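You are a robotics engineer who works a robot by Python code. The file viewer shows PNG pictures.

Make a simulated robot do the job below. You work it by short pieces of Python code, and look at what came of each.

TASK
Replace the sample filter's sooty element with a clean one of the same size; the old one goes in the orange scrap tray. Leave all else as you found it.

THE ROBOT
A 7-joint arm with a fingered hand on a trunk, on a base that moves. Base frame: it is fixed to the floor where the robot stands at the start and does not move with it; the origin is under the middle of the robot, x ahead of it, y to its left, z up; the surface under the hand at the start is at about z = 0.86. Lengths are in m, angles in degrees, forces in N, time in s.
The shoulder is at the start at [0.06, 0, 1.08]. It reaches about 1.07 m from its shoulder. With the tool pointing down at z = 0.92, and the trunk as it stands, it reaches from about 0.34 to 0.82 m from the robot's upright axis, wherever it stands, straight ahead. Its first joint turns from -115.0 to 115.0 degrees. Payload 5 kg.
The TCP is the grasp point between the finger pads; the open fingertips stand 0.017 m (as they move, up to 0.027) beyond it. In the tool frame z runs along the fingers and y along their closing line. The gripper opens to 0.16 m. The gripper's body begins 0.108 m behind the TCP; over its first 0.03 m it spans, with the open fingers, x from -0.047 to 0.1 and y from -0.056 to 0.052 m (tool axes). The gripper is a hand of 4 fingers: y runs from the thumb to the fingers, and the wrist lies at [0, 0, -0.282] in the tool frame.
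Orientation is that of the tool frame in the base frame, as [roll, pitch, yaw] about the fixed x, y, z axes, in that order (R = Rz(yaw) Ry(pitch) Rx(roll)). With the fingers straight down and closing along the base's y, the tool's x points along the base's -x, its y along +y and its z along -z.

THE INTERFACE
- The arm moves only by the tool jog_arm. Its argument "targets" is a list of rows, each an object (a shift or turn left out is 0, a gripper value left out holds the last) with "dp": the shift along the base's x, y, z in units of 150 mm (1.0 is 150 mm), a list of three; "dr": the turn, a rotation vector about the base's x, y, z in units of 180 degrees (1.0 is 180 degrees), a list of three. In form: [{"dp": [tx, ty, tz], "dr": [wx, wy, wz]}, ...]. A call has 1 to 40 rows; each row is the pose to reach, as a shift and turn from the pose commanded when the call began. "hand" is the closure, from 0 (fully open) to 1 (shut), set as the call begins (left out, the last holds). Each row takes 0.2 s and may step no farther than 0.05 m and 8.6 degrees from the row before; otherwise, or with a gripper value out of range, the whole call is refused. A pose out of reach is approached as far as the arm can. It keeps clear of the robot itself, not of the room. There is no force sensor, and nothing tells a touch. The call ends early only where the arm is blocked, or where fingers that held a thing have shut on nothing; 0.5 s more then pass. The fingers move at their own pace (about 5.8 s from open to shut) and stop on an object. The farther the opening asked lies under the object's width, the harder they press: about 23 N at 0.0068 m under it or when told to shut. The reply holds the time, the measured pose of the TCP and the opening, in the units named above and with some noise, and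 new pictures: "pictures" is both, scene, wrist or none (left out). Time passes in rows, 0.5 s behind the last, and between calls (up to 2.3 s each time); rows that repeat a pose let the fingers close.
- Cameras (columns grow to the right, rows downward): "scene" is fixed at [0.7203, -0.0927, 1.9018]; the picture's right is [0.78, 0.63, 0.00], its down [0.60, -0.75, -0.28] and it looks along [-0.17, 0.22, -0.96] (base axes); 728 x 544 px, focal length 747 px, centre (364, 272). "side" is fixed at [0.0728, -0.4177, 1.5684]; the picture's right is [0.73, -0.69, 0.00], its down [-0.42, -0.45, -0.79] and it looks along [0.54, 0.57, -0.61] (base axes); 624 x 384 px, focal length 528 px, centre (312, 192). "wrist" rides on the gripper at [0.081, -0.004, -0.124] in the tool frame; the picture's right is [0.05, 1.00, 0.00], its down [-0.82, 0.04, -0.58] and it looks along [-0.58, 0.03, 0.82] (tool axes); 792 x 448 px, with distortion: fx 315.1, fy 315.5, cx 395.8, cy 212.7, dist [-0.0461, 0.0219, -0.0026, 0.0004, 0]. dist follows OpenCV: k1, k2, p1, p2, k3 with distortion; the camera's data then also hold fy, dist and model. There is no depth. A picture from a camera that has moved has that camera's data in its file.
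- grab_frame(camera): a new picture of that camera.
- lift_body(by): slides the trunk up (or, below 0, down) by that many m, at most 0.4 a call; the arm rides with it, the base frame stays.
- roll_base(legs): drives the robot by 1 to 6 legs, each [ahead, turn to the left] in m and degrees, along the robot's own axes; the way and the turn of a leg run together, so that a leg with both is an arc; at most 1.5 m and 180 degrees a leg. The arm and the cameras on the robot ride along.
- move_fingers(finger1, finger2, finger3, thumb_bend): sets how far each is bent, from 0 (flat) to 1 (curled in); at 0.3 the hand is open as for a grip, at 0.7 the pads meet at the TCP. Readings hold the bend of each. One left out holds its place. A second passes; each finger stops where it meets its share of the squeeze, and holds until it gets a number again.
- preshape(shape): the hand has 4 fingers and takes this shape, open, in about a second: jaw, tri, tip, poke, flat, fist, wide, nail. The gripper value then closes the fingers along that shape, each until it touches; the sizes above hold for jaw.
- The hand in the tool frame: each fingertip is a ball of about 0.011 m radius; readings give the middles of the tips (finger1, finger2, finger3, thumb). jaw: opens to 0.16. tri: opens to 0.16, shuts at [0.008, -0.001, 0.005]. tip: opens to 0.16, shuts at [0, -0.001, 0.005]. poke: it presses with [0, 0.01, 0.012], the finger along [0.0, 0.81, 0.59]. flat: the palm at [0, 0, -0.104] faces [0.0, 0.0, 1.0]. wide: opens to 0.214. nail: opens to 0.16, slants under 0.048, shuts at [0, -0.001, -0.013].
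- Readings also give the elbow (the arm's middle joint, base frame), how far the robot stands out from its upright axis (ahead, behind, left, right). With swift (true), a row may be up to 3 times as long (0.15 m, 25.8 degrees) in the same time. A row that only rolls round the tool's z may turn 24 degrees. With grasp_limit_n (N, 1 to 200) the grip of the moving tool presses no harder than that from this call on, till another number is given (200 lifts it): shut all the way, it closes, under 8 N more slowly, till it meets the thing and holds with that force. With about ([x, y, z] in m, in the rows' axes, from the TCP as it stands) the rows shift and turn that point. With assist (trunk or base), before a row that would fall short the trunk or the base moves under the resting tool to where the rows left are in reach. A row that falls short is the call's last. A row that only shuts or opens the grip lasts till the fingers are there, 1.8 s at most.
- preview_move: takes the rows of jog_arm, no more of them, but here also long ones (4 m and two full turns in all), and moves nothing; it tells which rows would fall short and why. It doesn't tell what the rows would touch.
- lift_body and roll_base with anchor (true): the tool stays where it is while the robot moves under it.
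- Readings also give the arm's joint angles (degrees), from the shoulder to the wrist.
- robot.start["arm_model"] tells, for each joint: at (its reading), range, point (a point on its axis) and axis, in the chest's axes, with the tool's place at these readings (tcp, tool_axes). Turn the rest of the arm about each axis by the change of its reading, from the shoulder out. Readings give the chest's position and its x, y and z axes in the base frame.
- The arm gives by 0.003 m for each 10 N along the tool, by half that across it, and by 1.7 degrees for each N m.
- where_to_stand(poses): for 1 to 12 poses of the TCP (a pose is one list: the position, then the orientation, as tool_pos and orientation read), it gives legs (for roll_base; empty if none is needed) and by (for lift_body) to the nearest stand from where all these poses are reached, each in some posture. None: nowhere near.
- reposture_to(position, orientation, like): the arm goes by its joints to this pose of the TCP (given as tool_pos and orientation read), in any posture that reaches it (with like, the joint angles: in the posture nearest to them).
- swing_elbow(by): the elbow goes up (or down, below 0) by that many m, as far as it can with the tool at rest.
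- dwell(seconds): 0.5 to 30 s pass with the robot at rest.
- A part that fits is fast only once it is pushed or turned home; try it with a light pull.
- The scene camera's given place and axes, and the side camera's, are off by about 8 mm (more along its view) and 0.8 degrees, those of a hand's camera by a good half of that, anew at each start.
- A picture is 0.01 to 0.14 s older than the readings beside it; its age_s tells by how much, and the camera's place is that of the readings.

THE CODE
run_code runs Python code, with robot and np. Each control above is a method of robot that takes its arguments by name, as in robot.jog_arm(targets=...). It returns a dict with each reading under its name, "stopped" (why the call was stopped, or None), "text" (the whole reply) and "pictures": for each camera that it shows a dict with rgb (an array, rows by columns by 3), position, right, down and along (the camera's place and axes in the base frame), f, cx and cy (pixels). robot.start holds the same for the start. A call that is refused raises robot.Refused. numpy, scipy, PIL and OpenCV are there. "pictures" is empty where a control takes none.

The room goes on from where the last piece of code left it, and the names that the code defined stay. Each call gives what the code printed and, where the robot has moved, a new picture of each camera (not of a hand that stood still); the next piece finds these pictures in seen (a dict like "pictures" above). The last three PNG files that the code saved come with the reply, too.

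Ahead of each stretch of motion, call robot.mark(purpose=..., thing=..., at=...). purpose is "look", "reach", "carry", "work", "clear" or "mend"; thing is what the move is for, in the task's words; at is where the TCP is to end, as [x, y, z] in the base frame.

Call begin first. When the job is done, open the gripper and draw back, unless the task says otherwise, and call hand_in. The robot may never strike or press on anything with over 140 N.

Request:
begin()

```text
The code runs in /workdir/runs/start0.
time: 0.0
tool_pos: [0.4871, -0.2446, 1.1114]
orientation: [-180.0, 0.0, 180.0]
opening: 0.1601
shape: jaw
bend: [0.3, 0.3, 0.3, 0.3]
fingertips: [[0.0301, 0.0896, 0.0075], [0.0007, 0.0902, 0.0069], [-0.0299, 0.0902, 0.0063], [0.0, -0.0916, 0.0037]]
joint angles: [22.4, 9.5, -8.4, 95.6, -24.9, 89.4, -147.3]
elbow: [0.1504, -0.0416, 1.4533]
trunk travel left (down, up): [-0.689, 0.301]
robot x, y, heading: [-0.0017, 0.0013, -0.1]
stands out: [0.553, 0.302, 0.345, 0.352]
chest position: [0.0002, 0.0007, 1.0793]
chest axes: [[1.0, 0.0, 0.0], [0.0, 1.0, 0.0], [0.0, 0.0, 1.0]]
at 0 s; pictures: scene, wrist, side
```

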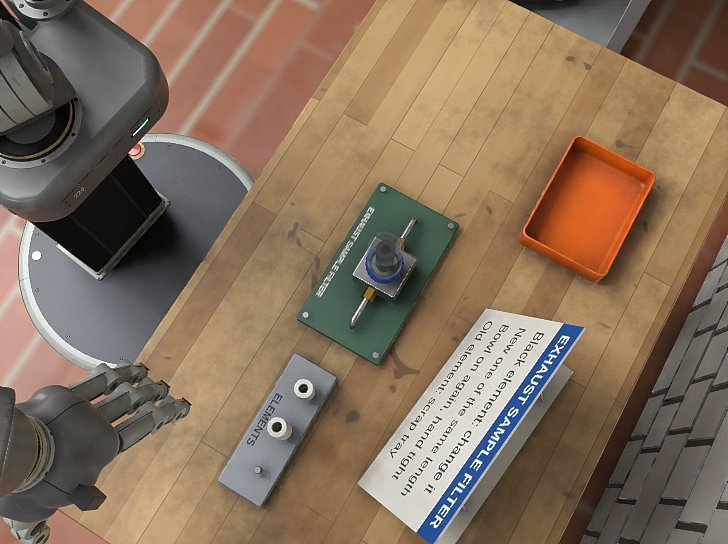

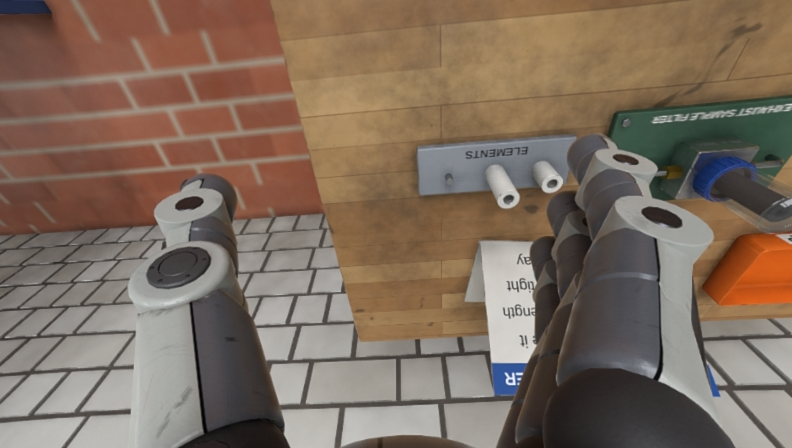

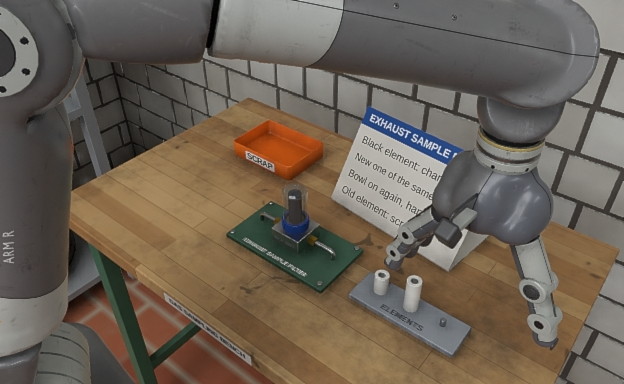

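```python
from PIL import Image
import cv2, json
S=robot.start
print(S.keys())
print(S['arm_model'])
for k,p in S['pictures'].items():
    print(k,{a:b for a,b in p.items() if a!='rgb'})
def crop(p,box,s,name):
    rgb=p['rgb'] if isinstance(p,dict) else p
    im=Image.fromarray(rgb.astype(np.uint8)).crop(box)
    im=im.resize((int(im.width*s),int(im.height*s)),Image.BICUBIC); im.save(name); return im
P=S['pictures']
crop(P['scene'],(320,190,450,340),7,'a.png')
crop(P['side'],(240,165,360,285),8,'b.png')
crop(P['wrist'],(620,110,792,250),6,'c.png')
```

```text
dict_keys(['stopped', 'text', 'time', 'tool_pos', 'orientation', 'opening', 'shape', 'bend', 'fingertips', 'joint angles', 'elbow', 'trunk travel left (down, up)', 'robot x, y, heading', 'stands out', 'chest position', 'chest axes', 'pictures', 'arm_model'])
{'at': [22.36, 9.45, -8.41, 95.59, -24.93, 89.42, -147.34], 'range': [[-112.0, 112.0], [-18.0, 155.0], [-147.0, 147.0], [2.0, 147.0], [-164.0, 164.0], [-164.0, 164.0], [-172.0, 172.0]], 'point': [[0.06, 0.0, -0.0999], [0.06, 0.0, 0.0001], [0.0776, -0.0072, 0.1146], [0.1522, -0.0442, 0.3753], [0.2656, -0.1112, 0.3811], [0.4869, -0.2443, 0.3122], [0.4869, -0.2443, 0.2422]], 'axis': [[0.0, 0.0, -1.0], [0.3804, 0.9248, 0.0], [0.1518, -0.0624, 0.9864], [0.5097, 0.86, -0.024], [0.8281, -0.4979, -0.2577], [0.7292, 0.467, -0.5003], [0.0, -0.0003, -1.0]], 'slides': [False, False, False, False, False, False, False], 'tcp': [0.4869, -0.2444, 0.0305], 'tool_axes': [[-1.0, 0.0002, 0.0], [0.0002, 1.0, -0.0003], [0.0, -0.0003, -1.0]]}
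scene {'position': array([ 0.7203, -0.0927,  1.9018]), 'right': array([0.7805, 0.6251, 0.    ]), 'down': array([ 0.6005, -0.7498, -0.2778]), 'along': array([-0.1737,  0.2168, -0.9606]), 'f': 747.3, 'cx': 364.0, 'cy': 272.0, 'age_s': 0.028}
wrist {'position': array([ 0.4063, -0.2483,  1.235 ]), 'right': array([-0.0513,  0.9987,  0.    ]), 'down': array([0.816 , 0.0419, 0.5765]), 'along': array([ 0.5758,  0.0295, -0.8171]), 'f': 315.1, 'cx': 395.8, 'cy': 212.7, 'fy': 315.5, 'dist': array([-0.0461,  0.0219, -0.0026,  0.0004,  0.    ]), 'model': 'radial', 'age_s': 0.031}
side {'position': array([ 0.0728, -0.4177,  1.5684]), 'right': array([ 0.7261, -0.6876,  0.    ]), 'down': array([-0.4226, -0.4462, -0.7888]), 'along': array([ 0.5424,  0.5727, -0.6146]), 'f': 527.5, 'cx': 312.0, 'cy': 192.0, 'age_s': 0.036}
at 0 s; pictures: a.png, b.png, c.png
```

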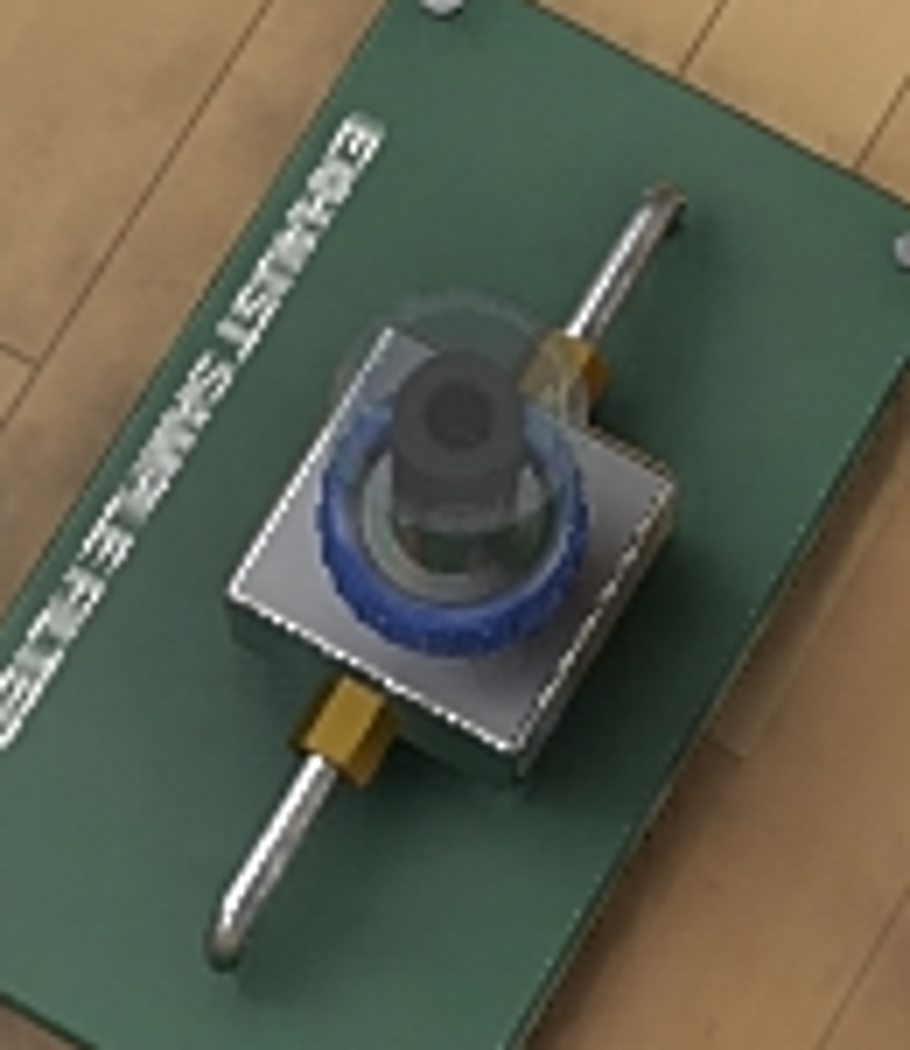

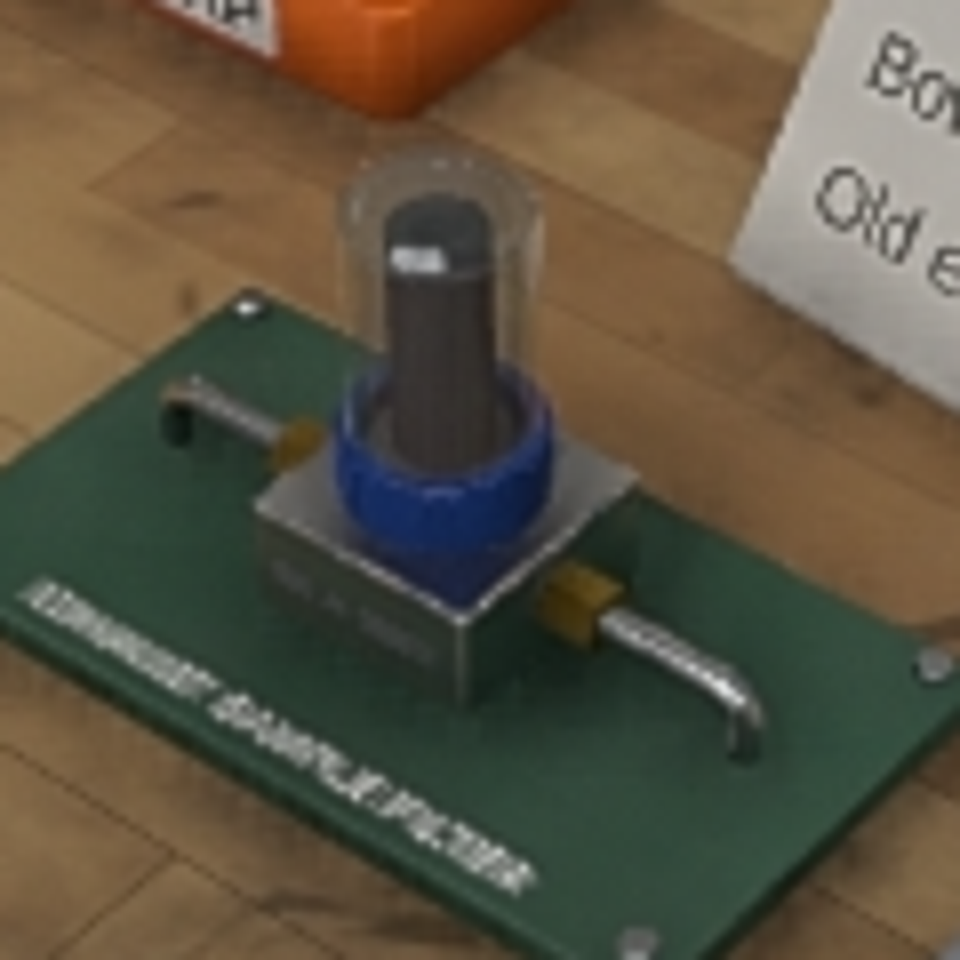

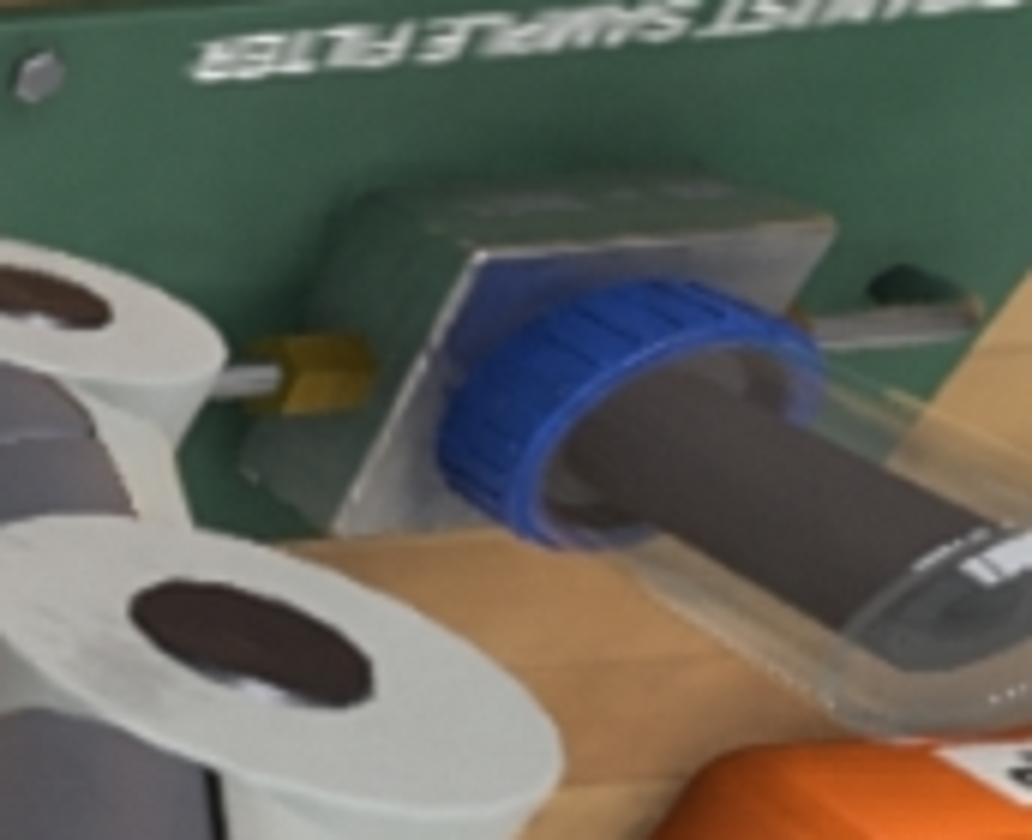

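```python
crop(P['scene'],(210,345,350,515),6,'a.png')
crop(P['side'],(340,255,480,365),8,'b.png')
crop(P['wrist'],(410,110,650,230),5,'c.png')
```

```text
at 0 s; pictures: a.png, b.png, c.png
```

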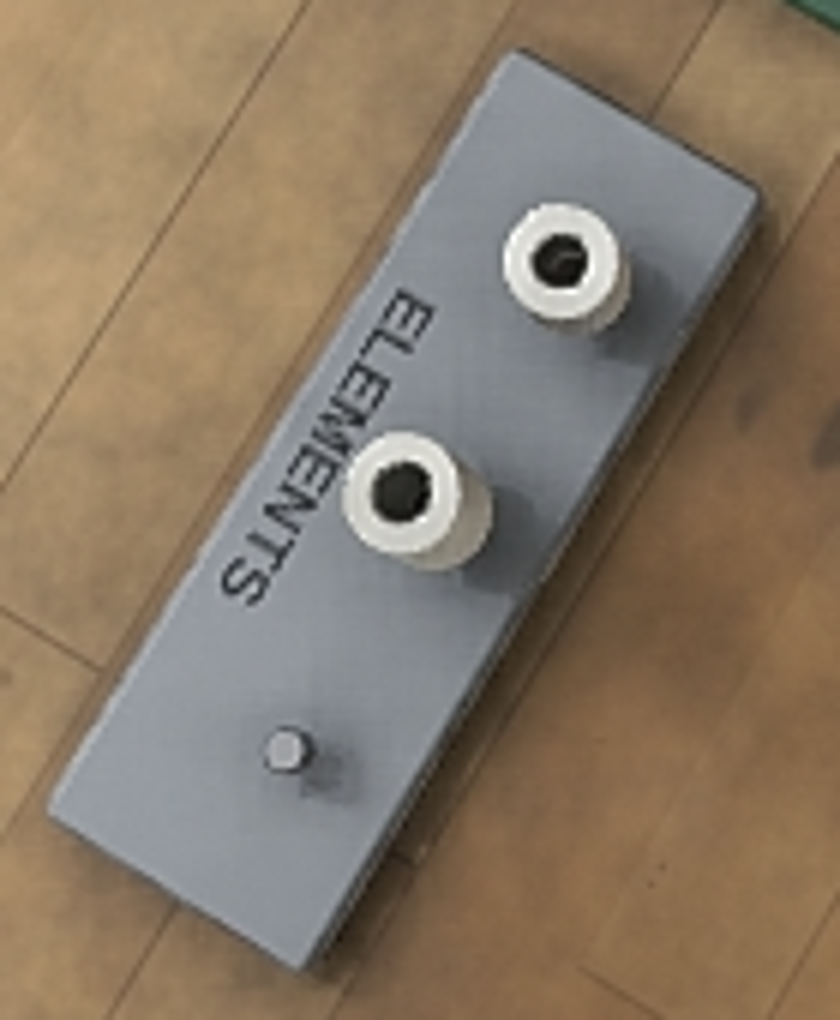

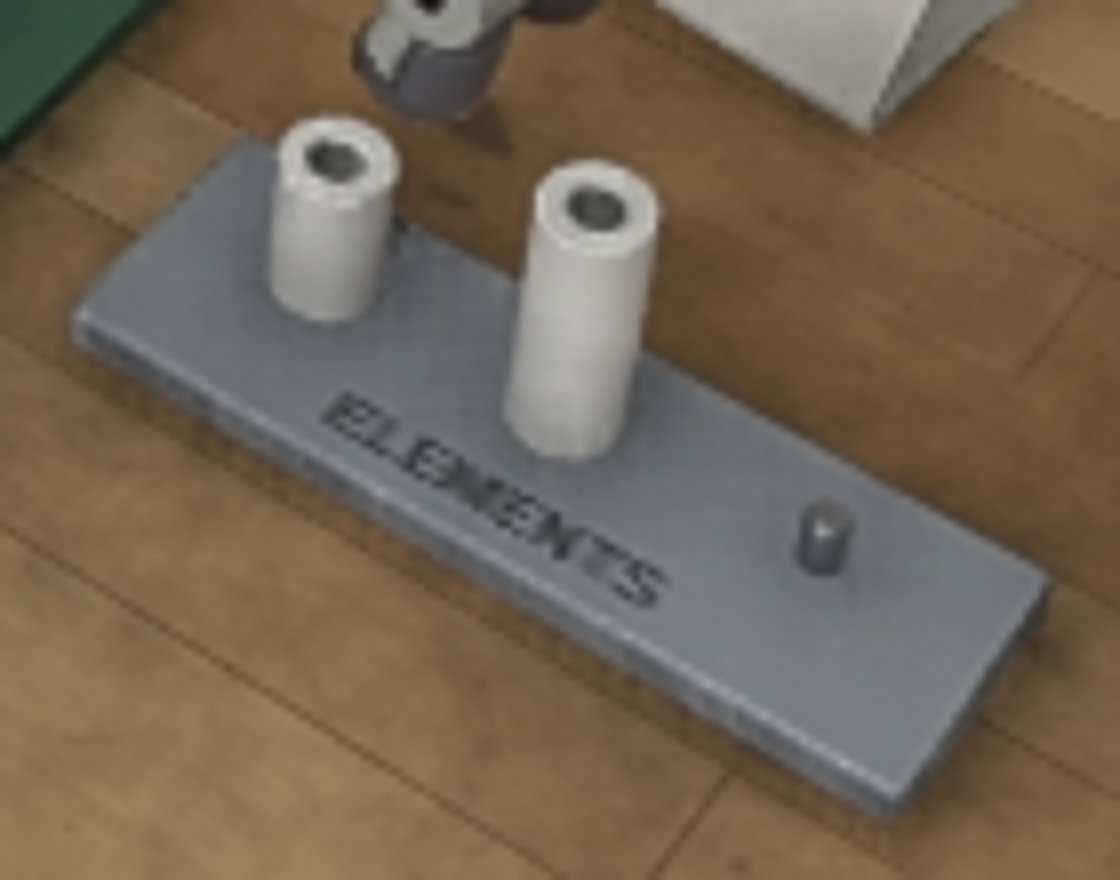

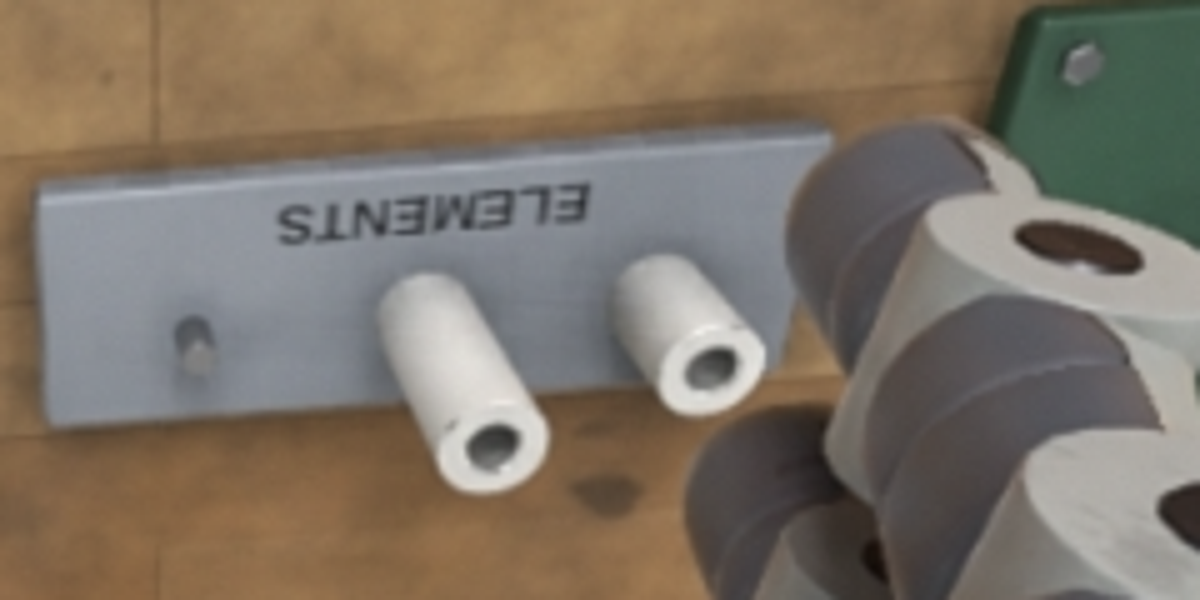

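```python
from scipy.spatial.transform import Rotation as Rot
from scipy.optimize import least_squares
def camR(p): 
    R=np.array([p['right'],p['down'],p['along']]).T
    u,s,vt=np.linalg.svd(R); return u@vt
def ray(p,uv):
    fx=p['f'];fy=p.get('fy',fx)
    if 'dist' in p and p['dist'] is not None:
        K=np.array([[fx,0,p['cx']],[0,fy,p['cy']],[0,0,1]])
        xy=cv2.undistortPointsIter(np.array([[uv]],float),K,np.array(p['dist'],float),None,None,(3,100,1e-9))[0,0]
    else: xy=np.array([(uv[0]-p['cx'])/fx,(uv[1]-p['cy'])/fy])
    d=camR(p)@np.array([xy[0],xy[1],1]); return np.array(p['position']),d/np.linalg.norm(d)
def proj(p,X):
    X=np.atleast_2d(np.array(X,float)); c=(X-p['position'])@camR(p)
    x=c[:,0]/c[:,2];y=c[:,1]/c[:,2]
    if 'dist' in p and p['dist'] is not None:
        k1,k2,p1,p2,k3=p['dist'];r2=x*x+y*y;g=1+k1*r2+k2*r2*r2+k3*r2**3
        x,y=x*g+2*p1*x*y+p2*(r2+2*x*x),y*g+p1*(r2+2*y*y)+2*p2*x*y
    return np.stack([p['f']*x+p['cx'],p.get('fy',p['f'])*y+p['cy']],1)
def onz(p,uv,z):
    o,d=ray(p,uv); return o+d*(z-o[2])/d[2]
def tri(obs):
    A=np.zeros((3,3));b=np.zeros(3);L=[ray(p,uv) for p,uv in obs]
    for o,d in L:
        M=np.eye(3)-np.outer(d,d);A+=M;b+=M@o
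    X=np.linalg.solve(A,b)
    return X,[np.linalg.norm(np.cross(X-o,d)) for o,d in L]
np.set_printoptions(precision=4,suppress=True,linewidth=150)
c=lambda b,s:(lambda u,v:(b[0]+u/s,b[1]+v/s))
sc1=c((320,190),7);si1=c((240,165),8);w1=c((620,110),6)
sc2=c((210,345),6);si2=c((340,255),8);w2=c((410,110),5)
pts={
'long_top':dict(scene=sc2(401,492),side=si2(597,208),wrist=w2(493,446)),
'short_top':dict(scene=sc2(560,261),side=si2(336,160),wrist=w2(712,368)),
'peg_top':dict(scene=sc2(285,749),side=si2(827,518),wrist=w2(201,361)),
'rack_nr':dict(scene=sc2(50,811),side=si2(890,800),wrist=w2(38,195)),
'rack_fr':dict(scene=sc2(301,968),side=si2(1046,577),wrist=w2(50,425)),
'rack_nl':dict(scene=sc2(515,50),side=si2(75,317),wrist=w2(832,135)),
'blk_nr':dict(scene=sc1(228,595),side=si1(462,620),wrist=w1(480,256)),
'blk_nl':dict(scene=sc1(390,328),side=si1(256,505),wrist=w1(834,222)),
'blk_fr':dict(scene=sc1(515,752),side=si1(638,477),wrist=w1(334,533)),
'bolt_nr':dict(scene=(305.8,315.3),side=si1(637,940),wrist=w1(40,76)),
'bolt_fr':dict(scene=(375.6,355.5),side=si1(934,663)),
'bolt_nl':dict(scene=(383.2,188.6),side=si1(248,302)),
'old_top':dict(scene=sc1(459,415),side=si1(438,235)),
}
for k,o in pts.items():
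    X,e=tri([(P[a],uv) for a,uv in o.items()]);print(k,X,np.array(e))
    if 'wrist' in o:
        print('    ',tri([(P[a],o[a]) for a in('scene','side')])[0],tri([(P[a],o[a]) for a in('scene','wrist')])[0])
```

```text
long_top [ 0.59   -0.1082  0.9361] [0.0052 0.002  0.0032]
     [ 0.5891 -0.1069  0.9362] [ 0.5896 -0.1073  0.9363]
short_top [ 0.5819 -0.0488  0.9099] [0.0057 0.0025 0.0032]
     [ 0.5807 -0.0477  0.9107] [ 0.5814 -0.0475  0.9094]
peg_top [ 0.5989 -0.1668  0.886 ] [0.0052 0.0022 0.0033]
     [ 0.598  -0.1655  0.8848] [ 0.5985 -0.1658  0.8883]
rack_nr [ 0.5643 -0.2101  0.8692] [0.0044 0.0012 0.0033]
     [ 0.5636 -0.2086  0.8685] [ 0.564  -0.2095  0.8705]
rack_fr [ 0.6299 -0.201   0.8711] [0.0052 0.002  0.0033]
     [ 0.6293 -0.1995  0.87  ] [ 0.6294 -0.2     0.8725]
rack_nl [ 0.5374 -0.0165  0.8691] [0.0066 0.0033 0.0034]
     [ 0.536  -0.0156  0.8702] [ 0.5367 -0.0147  0.8684]
blk_nr [0.5354 0.1138 0.9044] [0.0071 0.0037 0.0035]
     [0.5338 0.1141 0.9063] [0.5345 0.1163 0.9032]
blk_nl [0.5263 0.1772 0.9039] [0.0078 0.0044 0.0035]
     [0.5247 0.1771 0.9065] [0.525  0.1806 0.902 ]
blk_fr [0.5995 0.1235 0.903 ] [0.0079 0.0046 0.0033]
     [0.598  0.1239 0.9047] [0.5985 0.1263 0.9019]
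bolt_nr [0.5148 0.0336 0.8757] [0.0061 0.0028 0.0034]
     [0.5134 0.0342 0.8779] [0.5139 0.0356 0.8735]
bolt_fr [0.6253 0.0504 0.8763] [0.0052 0.0052]
bolt_nl [0.5169 0.1973 0.9737] [0.0287 0.0287]
old_top [0.5604 0.1506 0.9831] [0.0061 0.0061]
at 0 s; pictures: none, as the robot has not moved
```

```python
pts['bolt_fl']=dict(scene=(450.3,226.0),side=si1(248,302)); del pts['bolt_nl']
for n,uv in dict(s1=(358,483),s2=(488,308),t1=(519,240),t2=(600,283),t3=(657,173),t4=(578,135),e1=(250,192),e2=(380,0)).items(): print(n,onz(P['scene'],uv,0.86),onz(P['scene'],uv,0.895))
print('sign top',tri([(P['scene'],(584,327)),(P['side'],(368,107))]))
print('tray',tri([(P['scene'],(521,238)),(P['side'],(288,165))]),tri([(P['scene'],(579,137)),(P['side'],(235,141))]))
rows=[{'dp':list(np.array([0.075,0.395,-0.06])*t/0.15),'dr':[0,0,-260*t/180]} for t in np.linspace(0,1,35)[1:]]
r=robot.preview_move(targets=rows);print(r['text'])
crop(P['side'],(370,140,590,360),5,'a.png')
crop(P['scene'],(0,340,210,544),5,'b.png')
```

```text
s1 [ 0.7099 -0.0926  0.86  ] [ 0.7102 -0.0926  0.895 ]
s2 [0.704  0.2115 0.86  ] [0.7045 0.2013 0.895 ]
t1 [0.6791 0.323  0.86  ] [0.6805 0.3091 0.895 ]
t2 [0.8085 0.3427 0.86  ] [0.8055 0.3281 0.895 ]
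t3 [0.7798 0.5402 0.86  ] [0.7778 0.5189 0.895 ]
t4 [0.6513 0.518  0.86  ] [0.6536 0.4975 0.895 ]
e1 [0.3207 0.1331 0.86  ] [0.3341 0.1255 0.895 ]
e2 [0.2651 0.5171 0.86  ] [0.2804 0.4966 0.895 ]
sign top (array([0.811 , 0.2038, 1.0442]), [np.float64(0.00620990231228916), np.float64(0.006209902312289166)])
tray (array([0.6828, 0.3058, 0.9081]), [np.float64(0.0023898498221681637), np.float64(0.0023898498221683983)]) (array([0.6627, 0.4826, 0.9013]), [np.float64(0.009804239839148502), np.float64(0.009804239839148571)])
every row is in reach
fingertips at the last pose, as now bent (base frame): [[0.479, 0.105, 1.043], [0.473, 0.135, 1.043], [0.468, 0.165, 1.043], [0.653, 0.167, 1.046]]
at 0 s; pictures: scene, wrist, side, a.png, b.png
```

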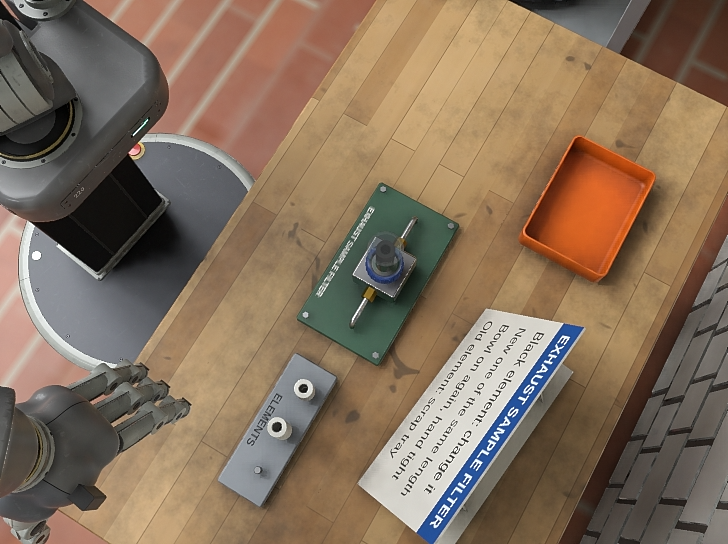

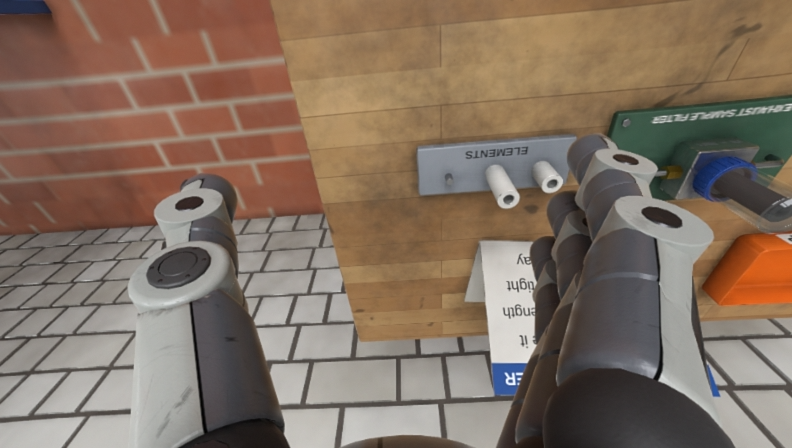

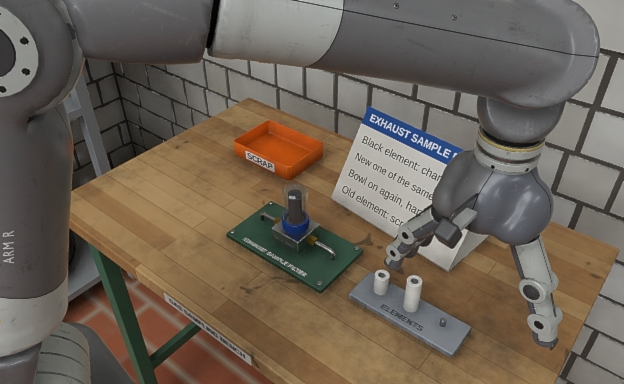

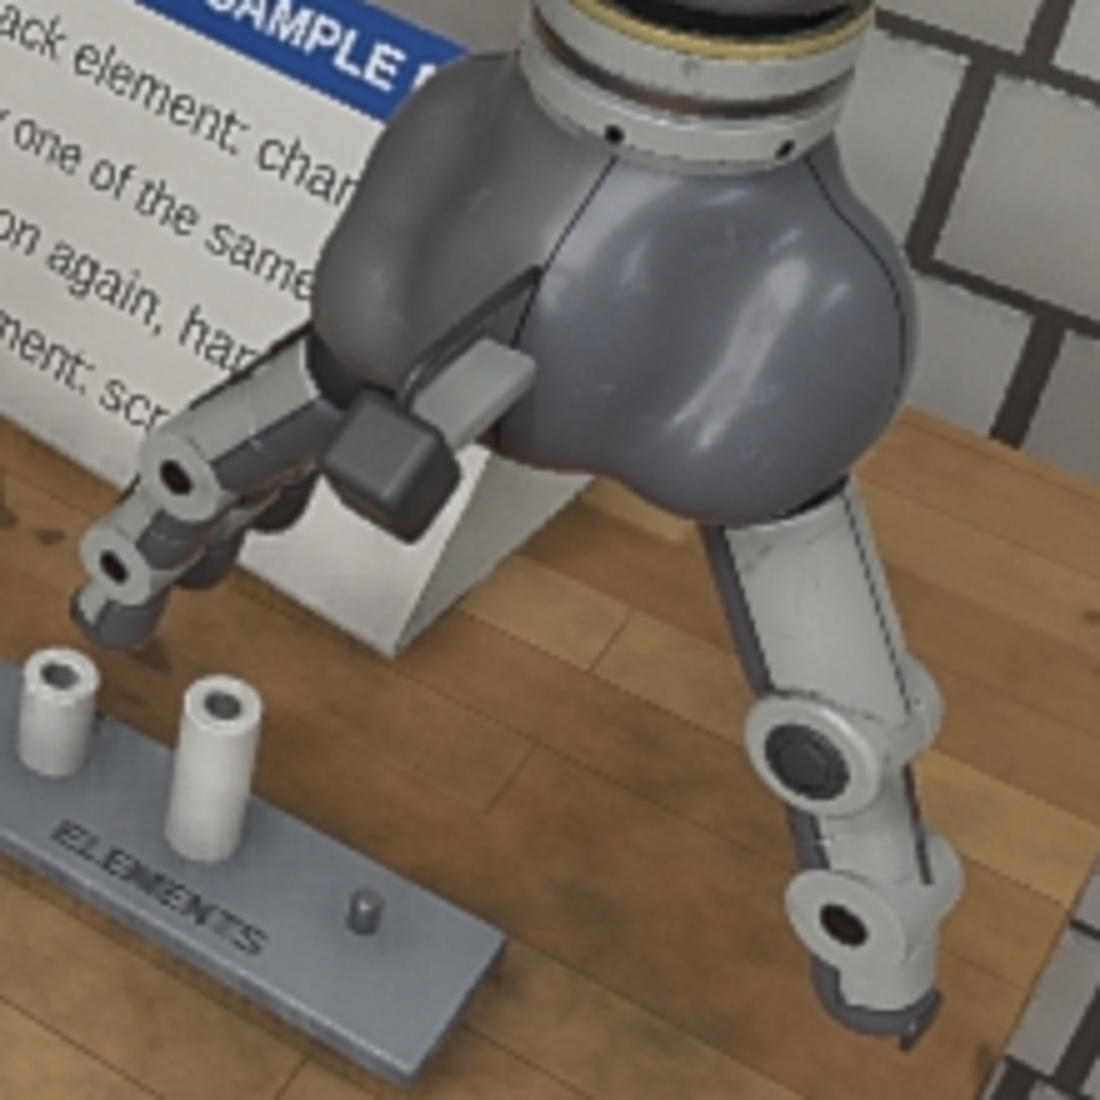

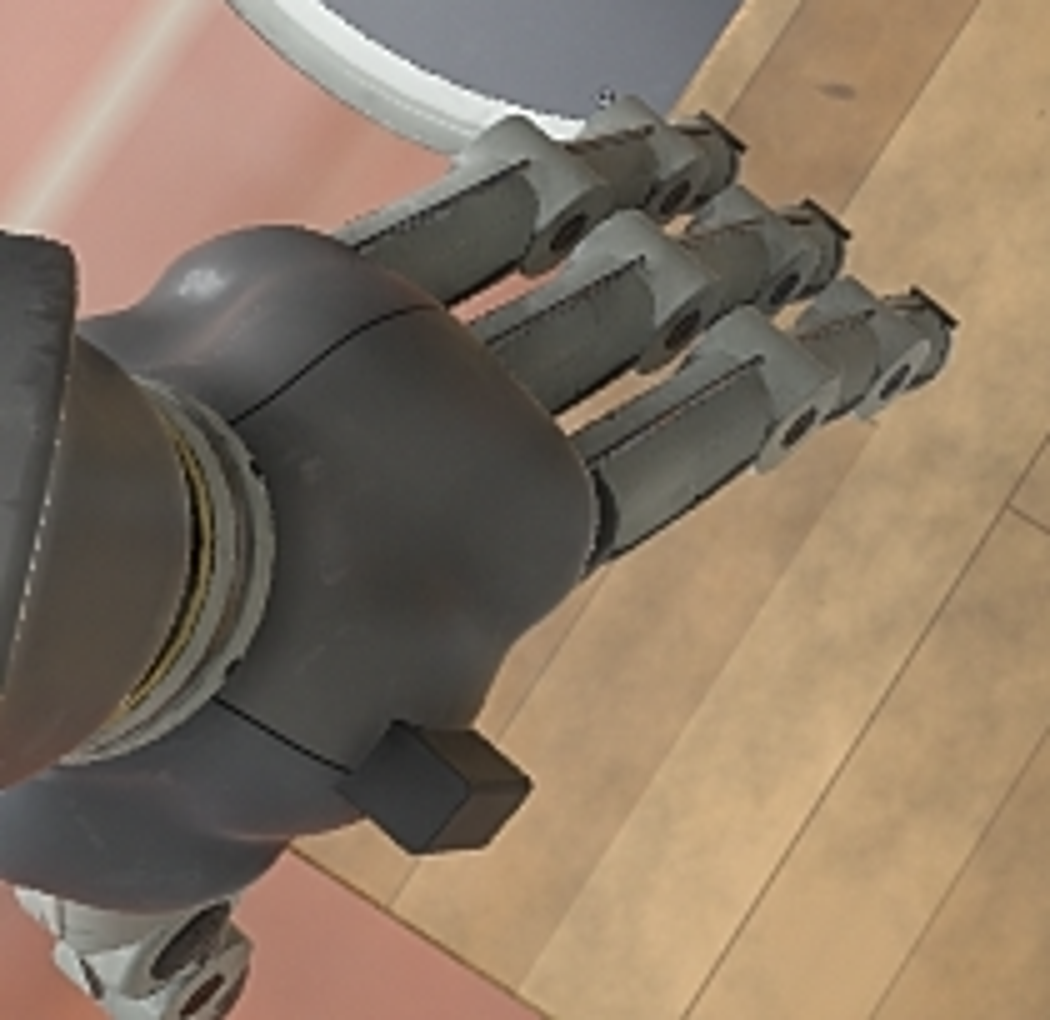

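```python
cmd=dict(p=np.array(S['tool_pos'],float),yaw=0.0)
LOG=[('start',S)]
def show(r):
    for k in ['stopped','time','tool_pos','orientation','opening','bend','fingertips','joint angles','chest position','robot x, y, heading']: print(k,r.get(k))
    print('cmd',cmd)
def send(path,hand=None,name='',pictures='both',quiet=False,**kw):
    # path: list of (pos,yaw)
    rows=[{'dp':[float(v) for v in (np.array(p)-cmd['p'])/0.15],'dr':[0,0,float((y-cmd['yaw'])/180)]} for p,y in path]
    a=dict(targets=rows,**kw)
    if pictures: a['pictures']=pictures
    if hand is not None:a['hand']=hand
    r=robot.jog_arm(**a)
    cmd['p']=np.array(path[-1][0],float);cmd['yaw']=float(path[-1][1])
    LOG.append((name,r))
    if r['stopped']: print(r['text'])
    elif not quiet: show(r)
    return r
def prof(n,k=2):
    w=np.array([min(1,(i+1)/(k+1),(n-i)/(k+1)) for i in range(n)]);return np.cumsum(w)/w.sum()
def line(p,yaw=None,step=0.04,dstep=8.3,k=2):
    p=np.array(p,float);yaw=cmd['yaw'] if yaw is None else yaw
    for n in range(1,41):
        t=prof(n,k);m=np.diff(np.r_[0,t]).max()
        if m*np.linalg.norm(p-cmd['p'])<=step and m*abs(yaw-cmd['yaw'])<=dstep:break
    return [(cmd['p']+(p-cmd['p'])*s,cmd['yaw']+(yaw-cmd['yaw'])*s) for s in t]
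robot.mark(purpose='reach',thing="sample filter's bowl",at=[0.562,0.150,0.96])
r=send(line([0.535,0.01,1.075],-150),name='way1')
```

```text
stopped None
time 4.7
tool_pos [0.535, 0.0092, 1.0745]
orientation [179.9, 0.0, 30.1]
opening 0.1601
bend [0.3, 0.3, 0.3, 0.3]
fingertips [[0.0311, 0.0898, 0.0062], [0.0007, 0.0902, 0.0069], [-0.0293, 0.0899, 0.006], [0.0, -0.0916, 0.0037]]
joint angles [-5.2, 7.9, -4.3, 102.7, -23.1, 82.1, 37.1]
chest position [0.0004, 0.0008, 1.0793]
robot x, y, heading [-0.0017, 0.0013, -0.1]
cmd {'p': array([0.535, 0.01 , 1.075]), 'yaw': -150.0}
at 5 s; pictures: scene, wrist, side
```

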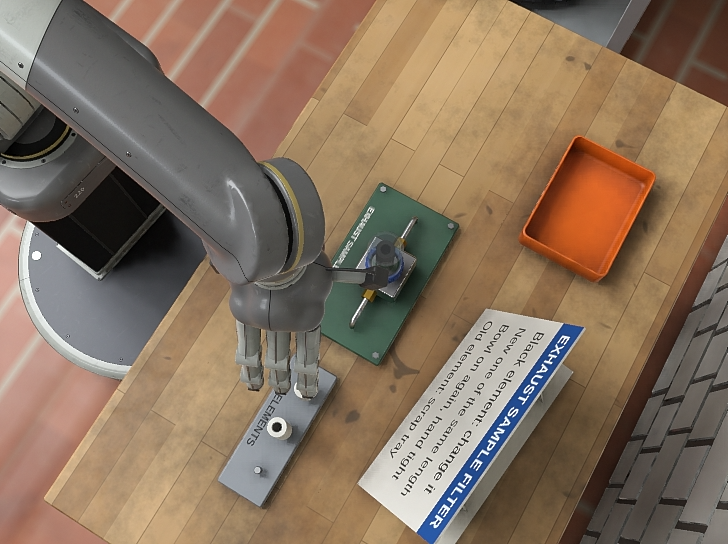

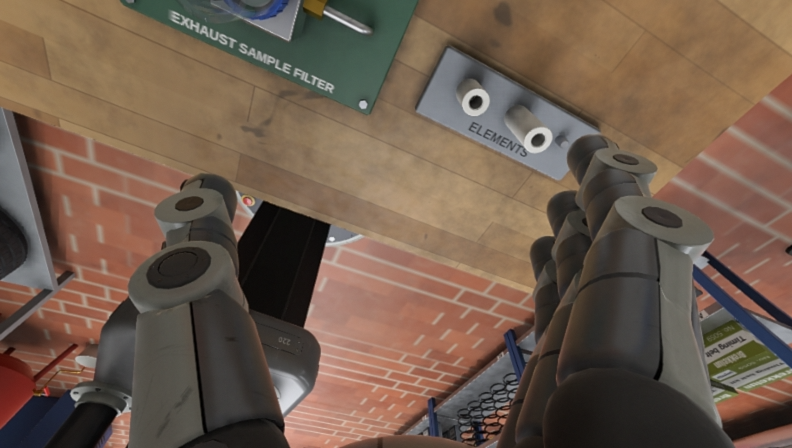

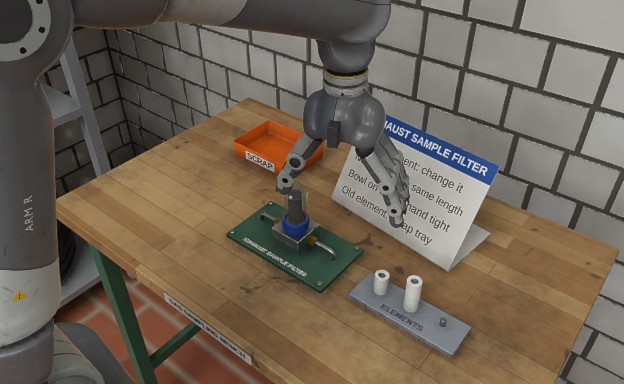

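```python
W1=r['pictures']['wrist']; V1=dict(seen)
print({a:b for a,b in W1.items() if a!='rgb'},{a:b for a,b in seen['wrist'].items() if a!='rgb'})
r=send(line([0.562,0.150,1.045],-260),hand=0.45,name='hover')
W2=r['pictures']['wrist']
crop(W1,(400,30,620,190),5,'a.png')
crop(W1,(110,0,430,130),4,'b.png')
```

```text
{'position': array([0.6033, 0.0551, 1.1976]), 'right': array([ 0.5449, -0.8385,  0.004 ]), 'down': array([-0.6848, -0.4422,  0.5792]), 'along': array([-0.4839, -0.3183, -0.8152]), 'f': 315.1, 'cx': 395.8, 'cy': 212.7, 'fy': 315.5, 'dist': array([-0.0461,  0.0219, -0.0026,  0.0004,  0.    ]), 'model': 'radial', 'age_s': 0.052} {'position': array([0.6033, 0.0551, 1.1976]), 'right': array([ 0.5449, -0.8385,  0.004 ]), 'down': array([-0.6848, -0.4422,  0.5792]), 'along': array([-0.4839, -0.3183, -0.8152]), 'f': 315.1, 'cx': 395.8, 'cy': 212.7, 'fy': 315.5, 'dist': array([-0.0461,  0.0219, -0.0026,  0.0004,  0.    ]), 'model': 'radial', 'age_s': 0.052}
stopped None
time 8.4
tool_pos [0.5615, 0.1499, 1.0441]
orientation [-179.9, 0.0, -79.9]
opening 0.0874
bend [0.48, 0.48, 0.48, 0.48]
fingertips [[0.0297, 0.0537, 0.006], [0.0007, 0.0543, 0.0065], [-0.0301, 0.0542, 0.0066], [0.0, -0.0575, 0.004]]
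joint angles [-25.0, 16.2, -10.0, 96.7, -19.6, 79.5, 161.6]
chest position [0.0001, 0.0007, 1.0793]
robot x, y, heading [-0.0017, 0.0013, -0.1]
cmd {'p': array([0.562, 0.15 , 1.045]), 'yaw': -260.0}
at 8 s; pictures: scene, wrist, side, a.png, b.png
```

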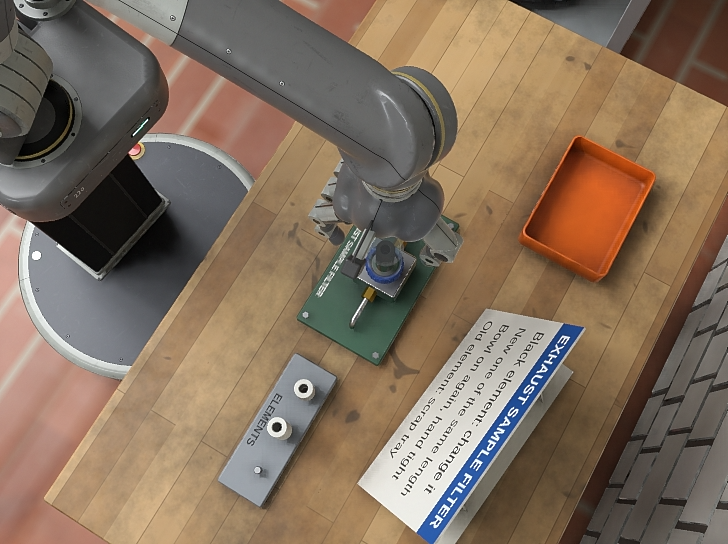

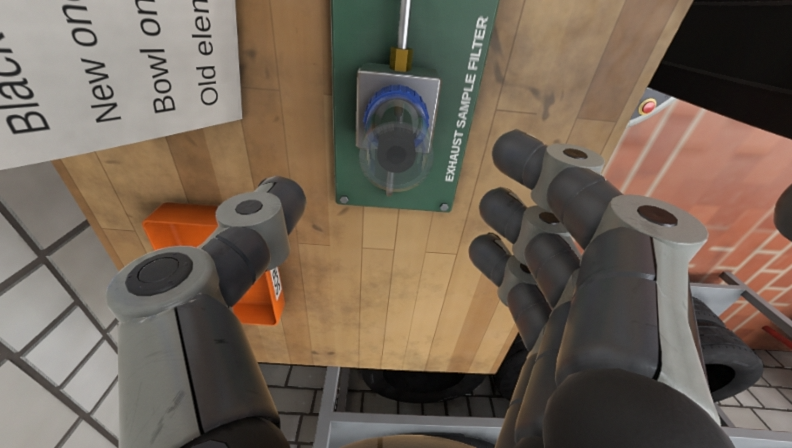

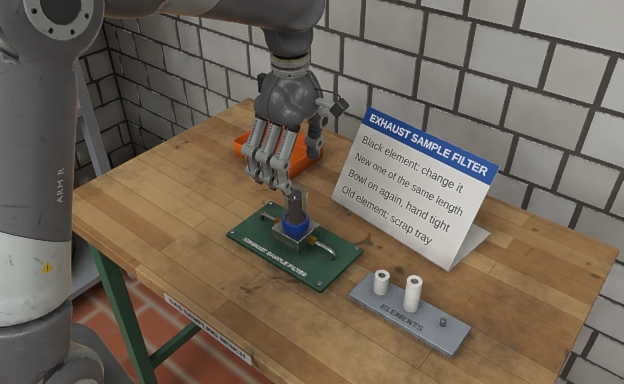

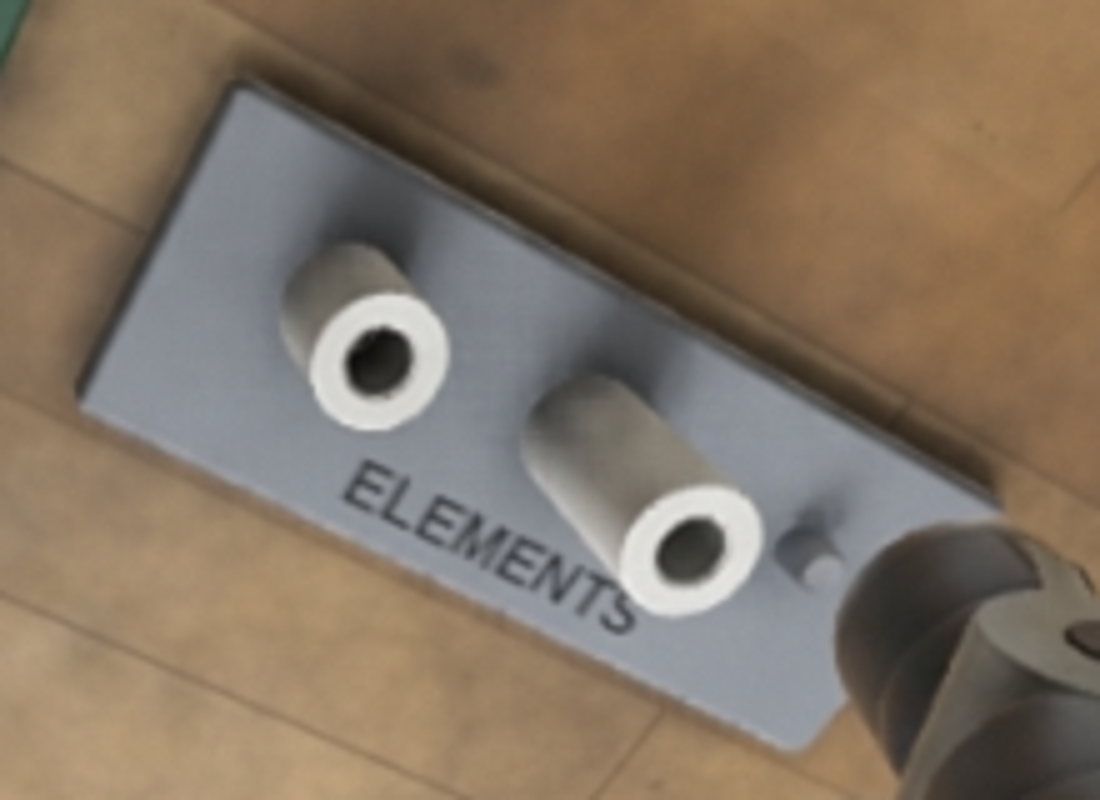

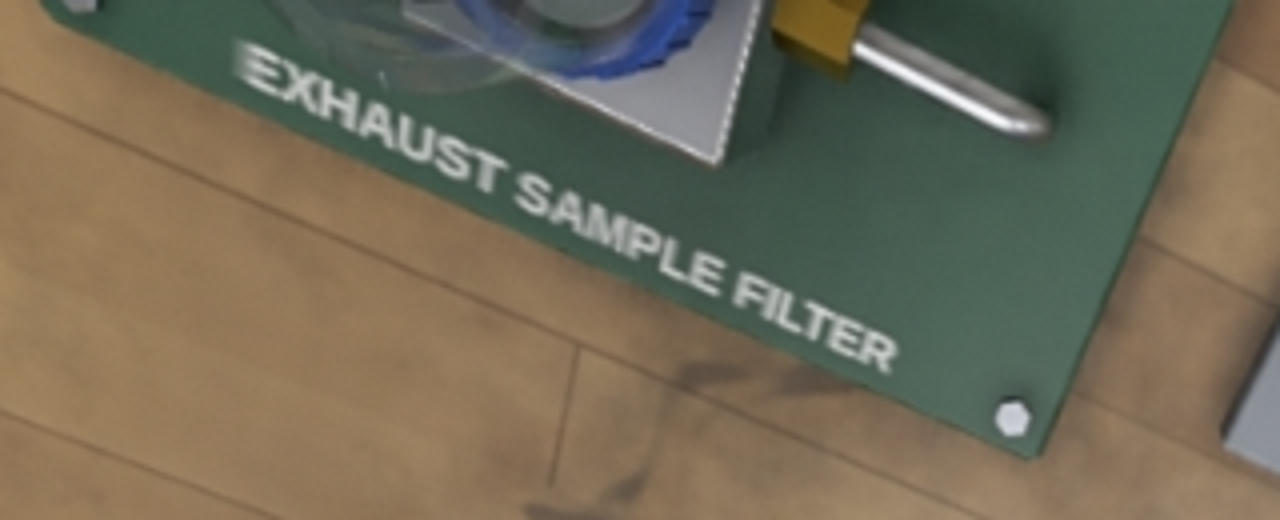

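```python
def avg(cam,n=6):
    rs=[robot.grab_frame(camera=cam) for i in range(n)]
    ps=[x['pictures'][cam] for x in rs]
    q=dict(ps[0]); q['rgb']=np.mean([p['rgb'] for p in ps],0)
    for k in('position','right','down','along'): q[k]=np.mean([p[k] for p in ps],0)
    q['rs']=rs
    if 'tool_pos' in rs[0]:
        q['tcp']=np.mean([x['tool_pos'] for x in rs],0)
        q['R']=Rot.from_euler('xyz',[x['orientation'] for x in rs],degrees=True).mean().as_matrix()
        q['tips']=np.mean([x['fingertips'] for x in rs],0)
    return q
W2=avg('wrist')
print(W2['rs'][0]['text'])
print(np.array([x['pictures']['wrist']['position'] for x in W2['rs']]))
print([x.get('tool_pos') for x in W2['rs']],[x.get('orientation') for x in W2['rs']])
crop(W2,(320,40,480,220),6,'a.png')
crop(P['scene'],(290,175,470,375),5,'b.png')
```

```text
taken
[[0.5803 0.0709 1.1678]
 [0.5803 0.0709 1.1678]
 [0.5803 0.0709 1.1678]
 [0.5803 0.0709 1.1678]
 [0.5803 0.0709 1.1678]
 [0.5803 0.0709 1.1678]]
[None, None, None, None, None, None] [None, None, None, None, None, None]
at 8 s; pictures: a.png, b.png
```

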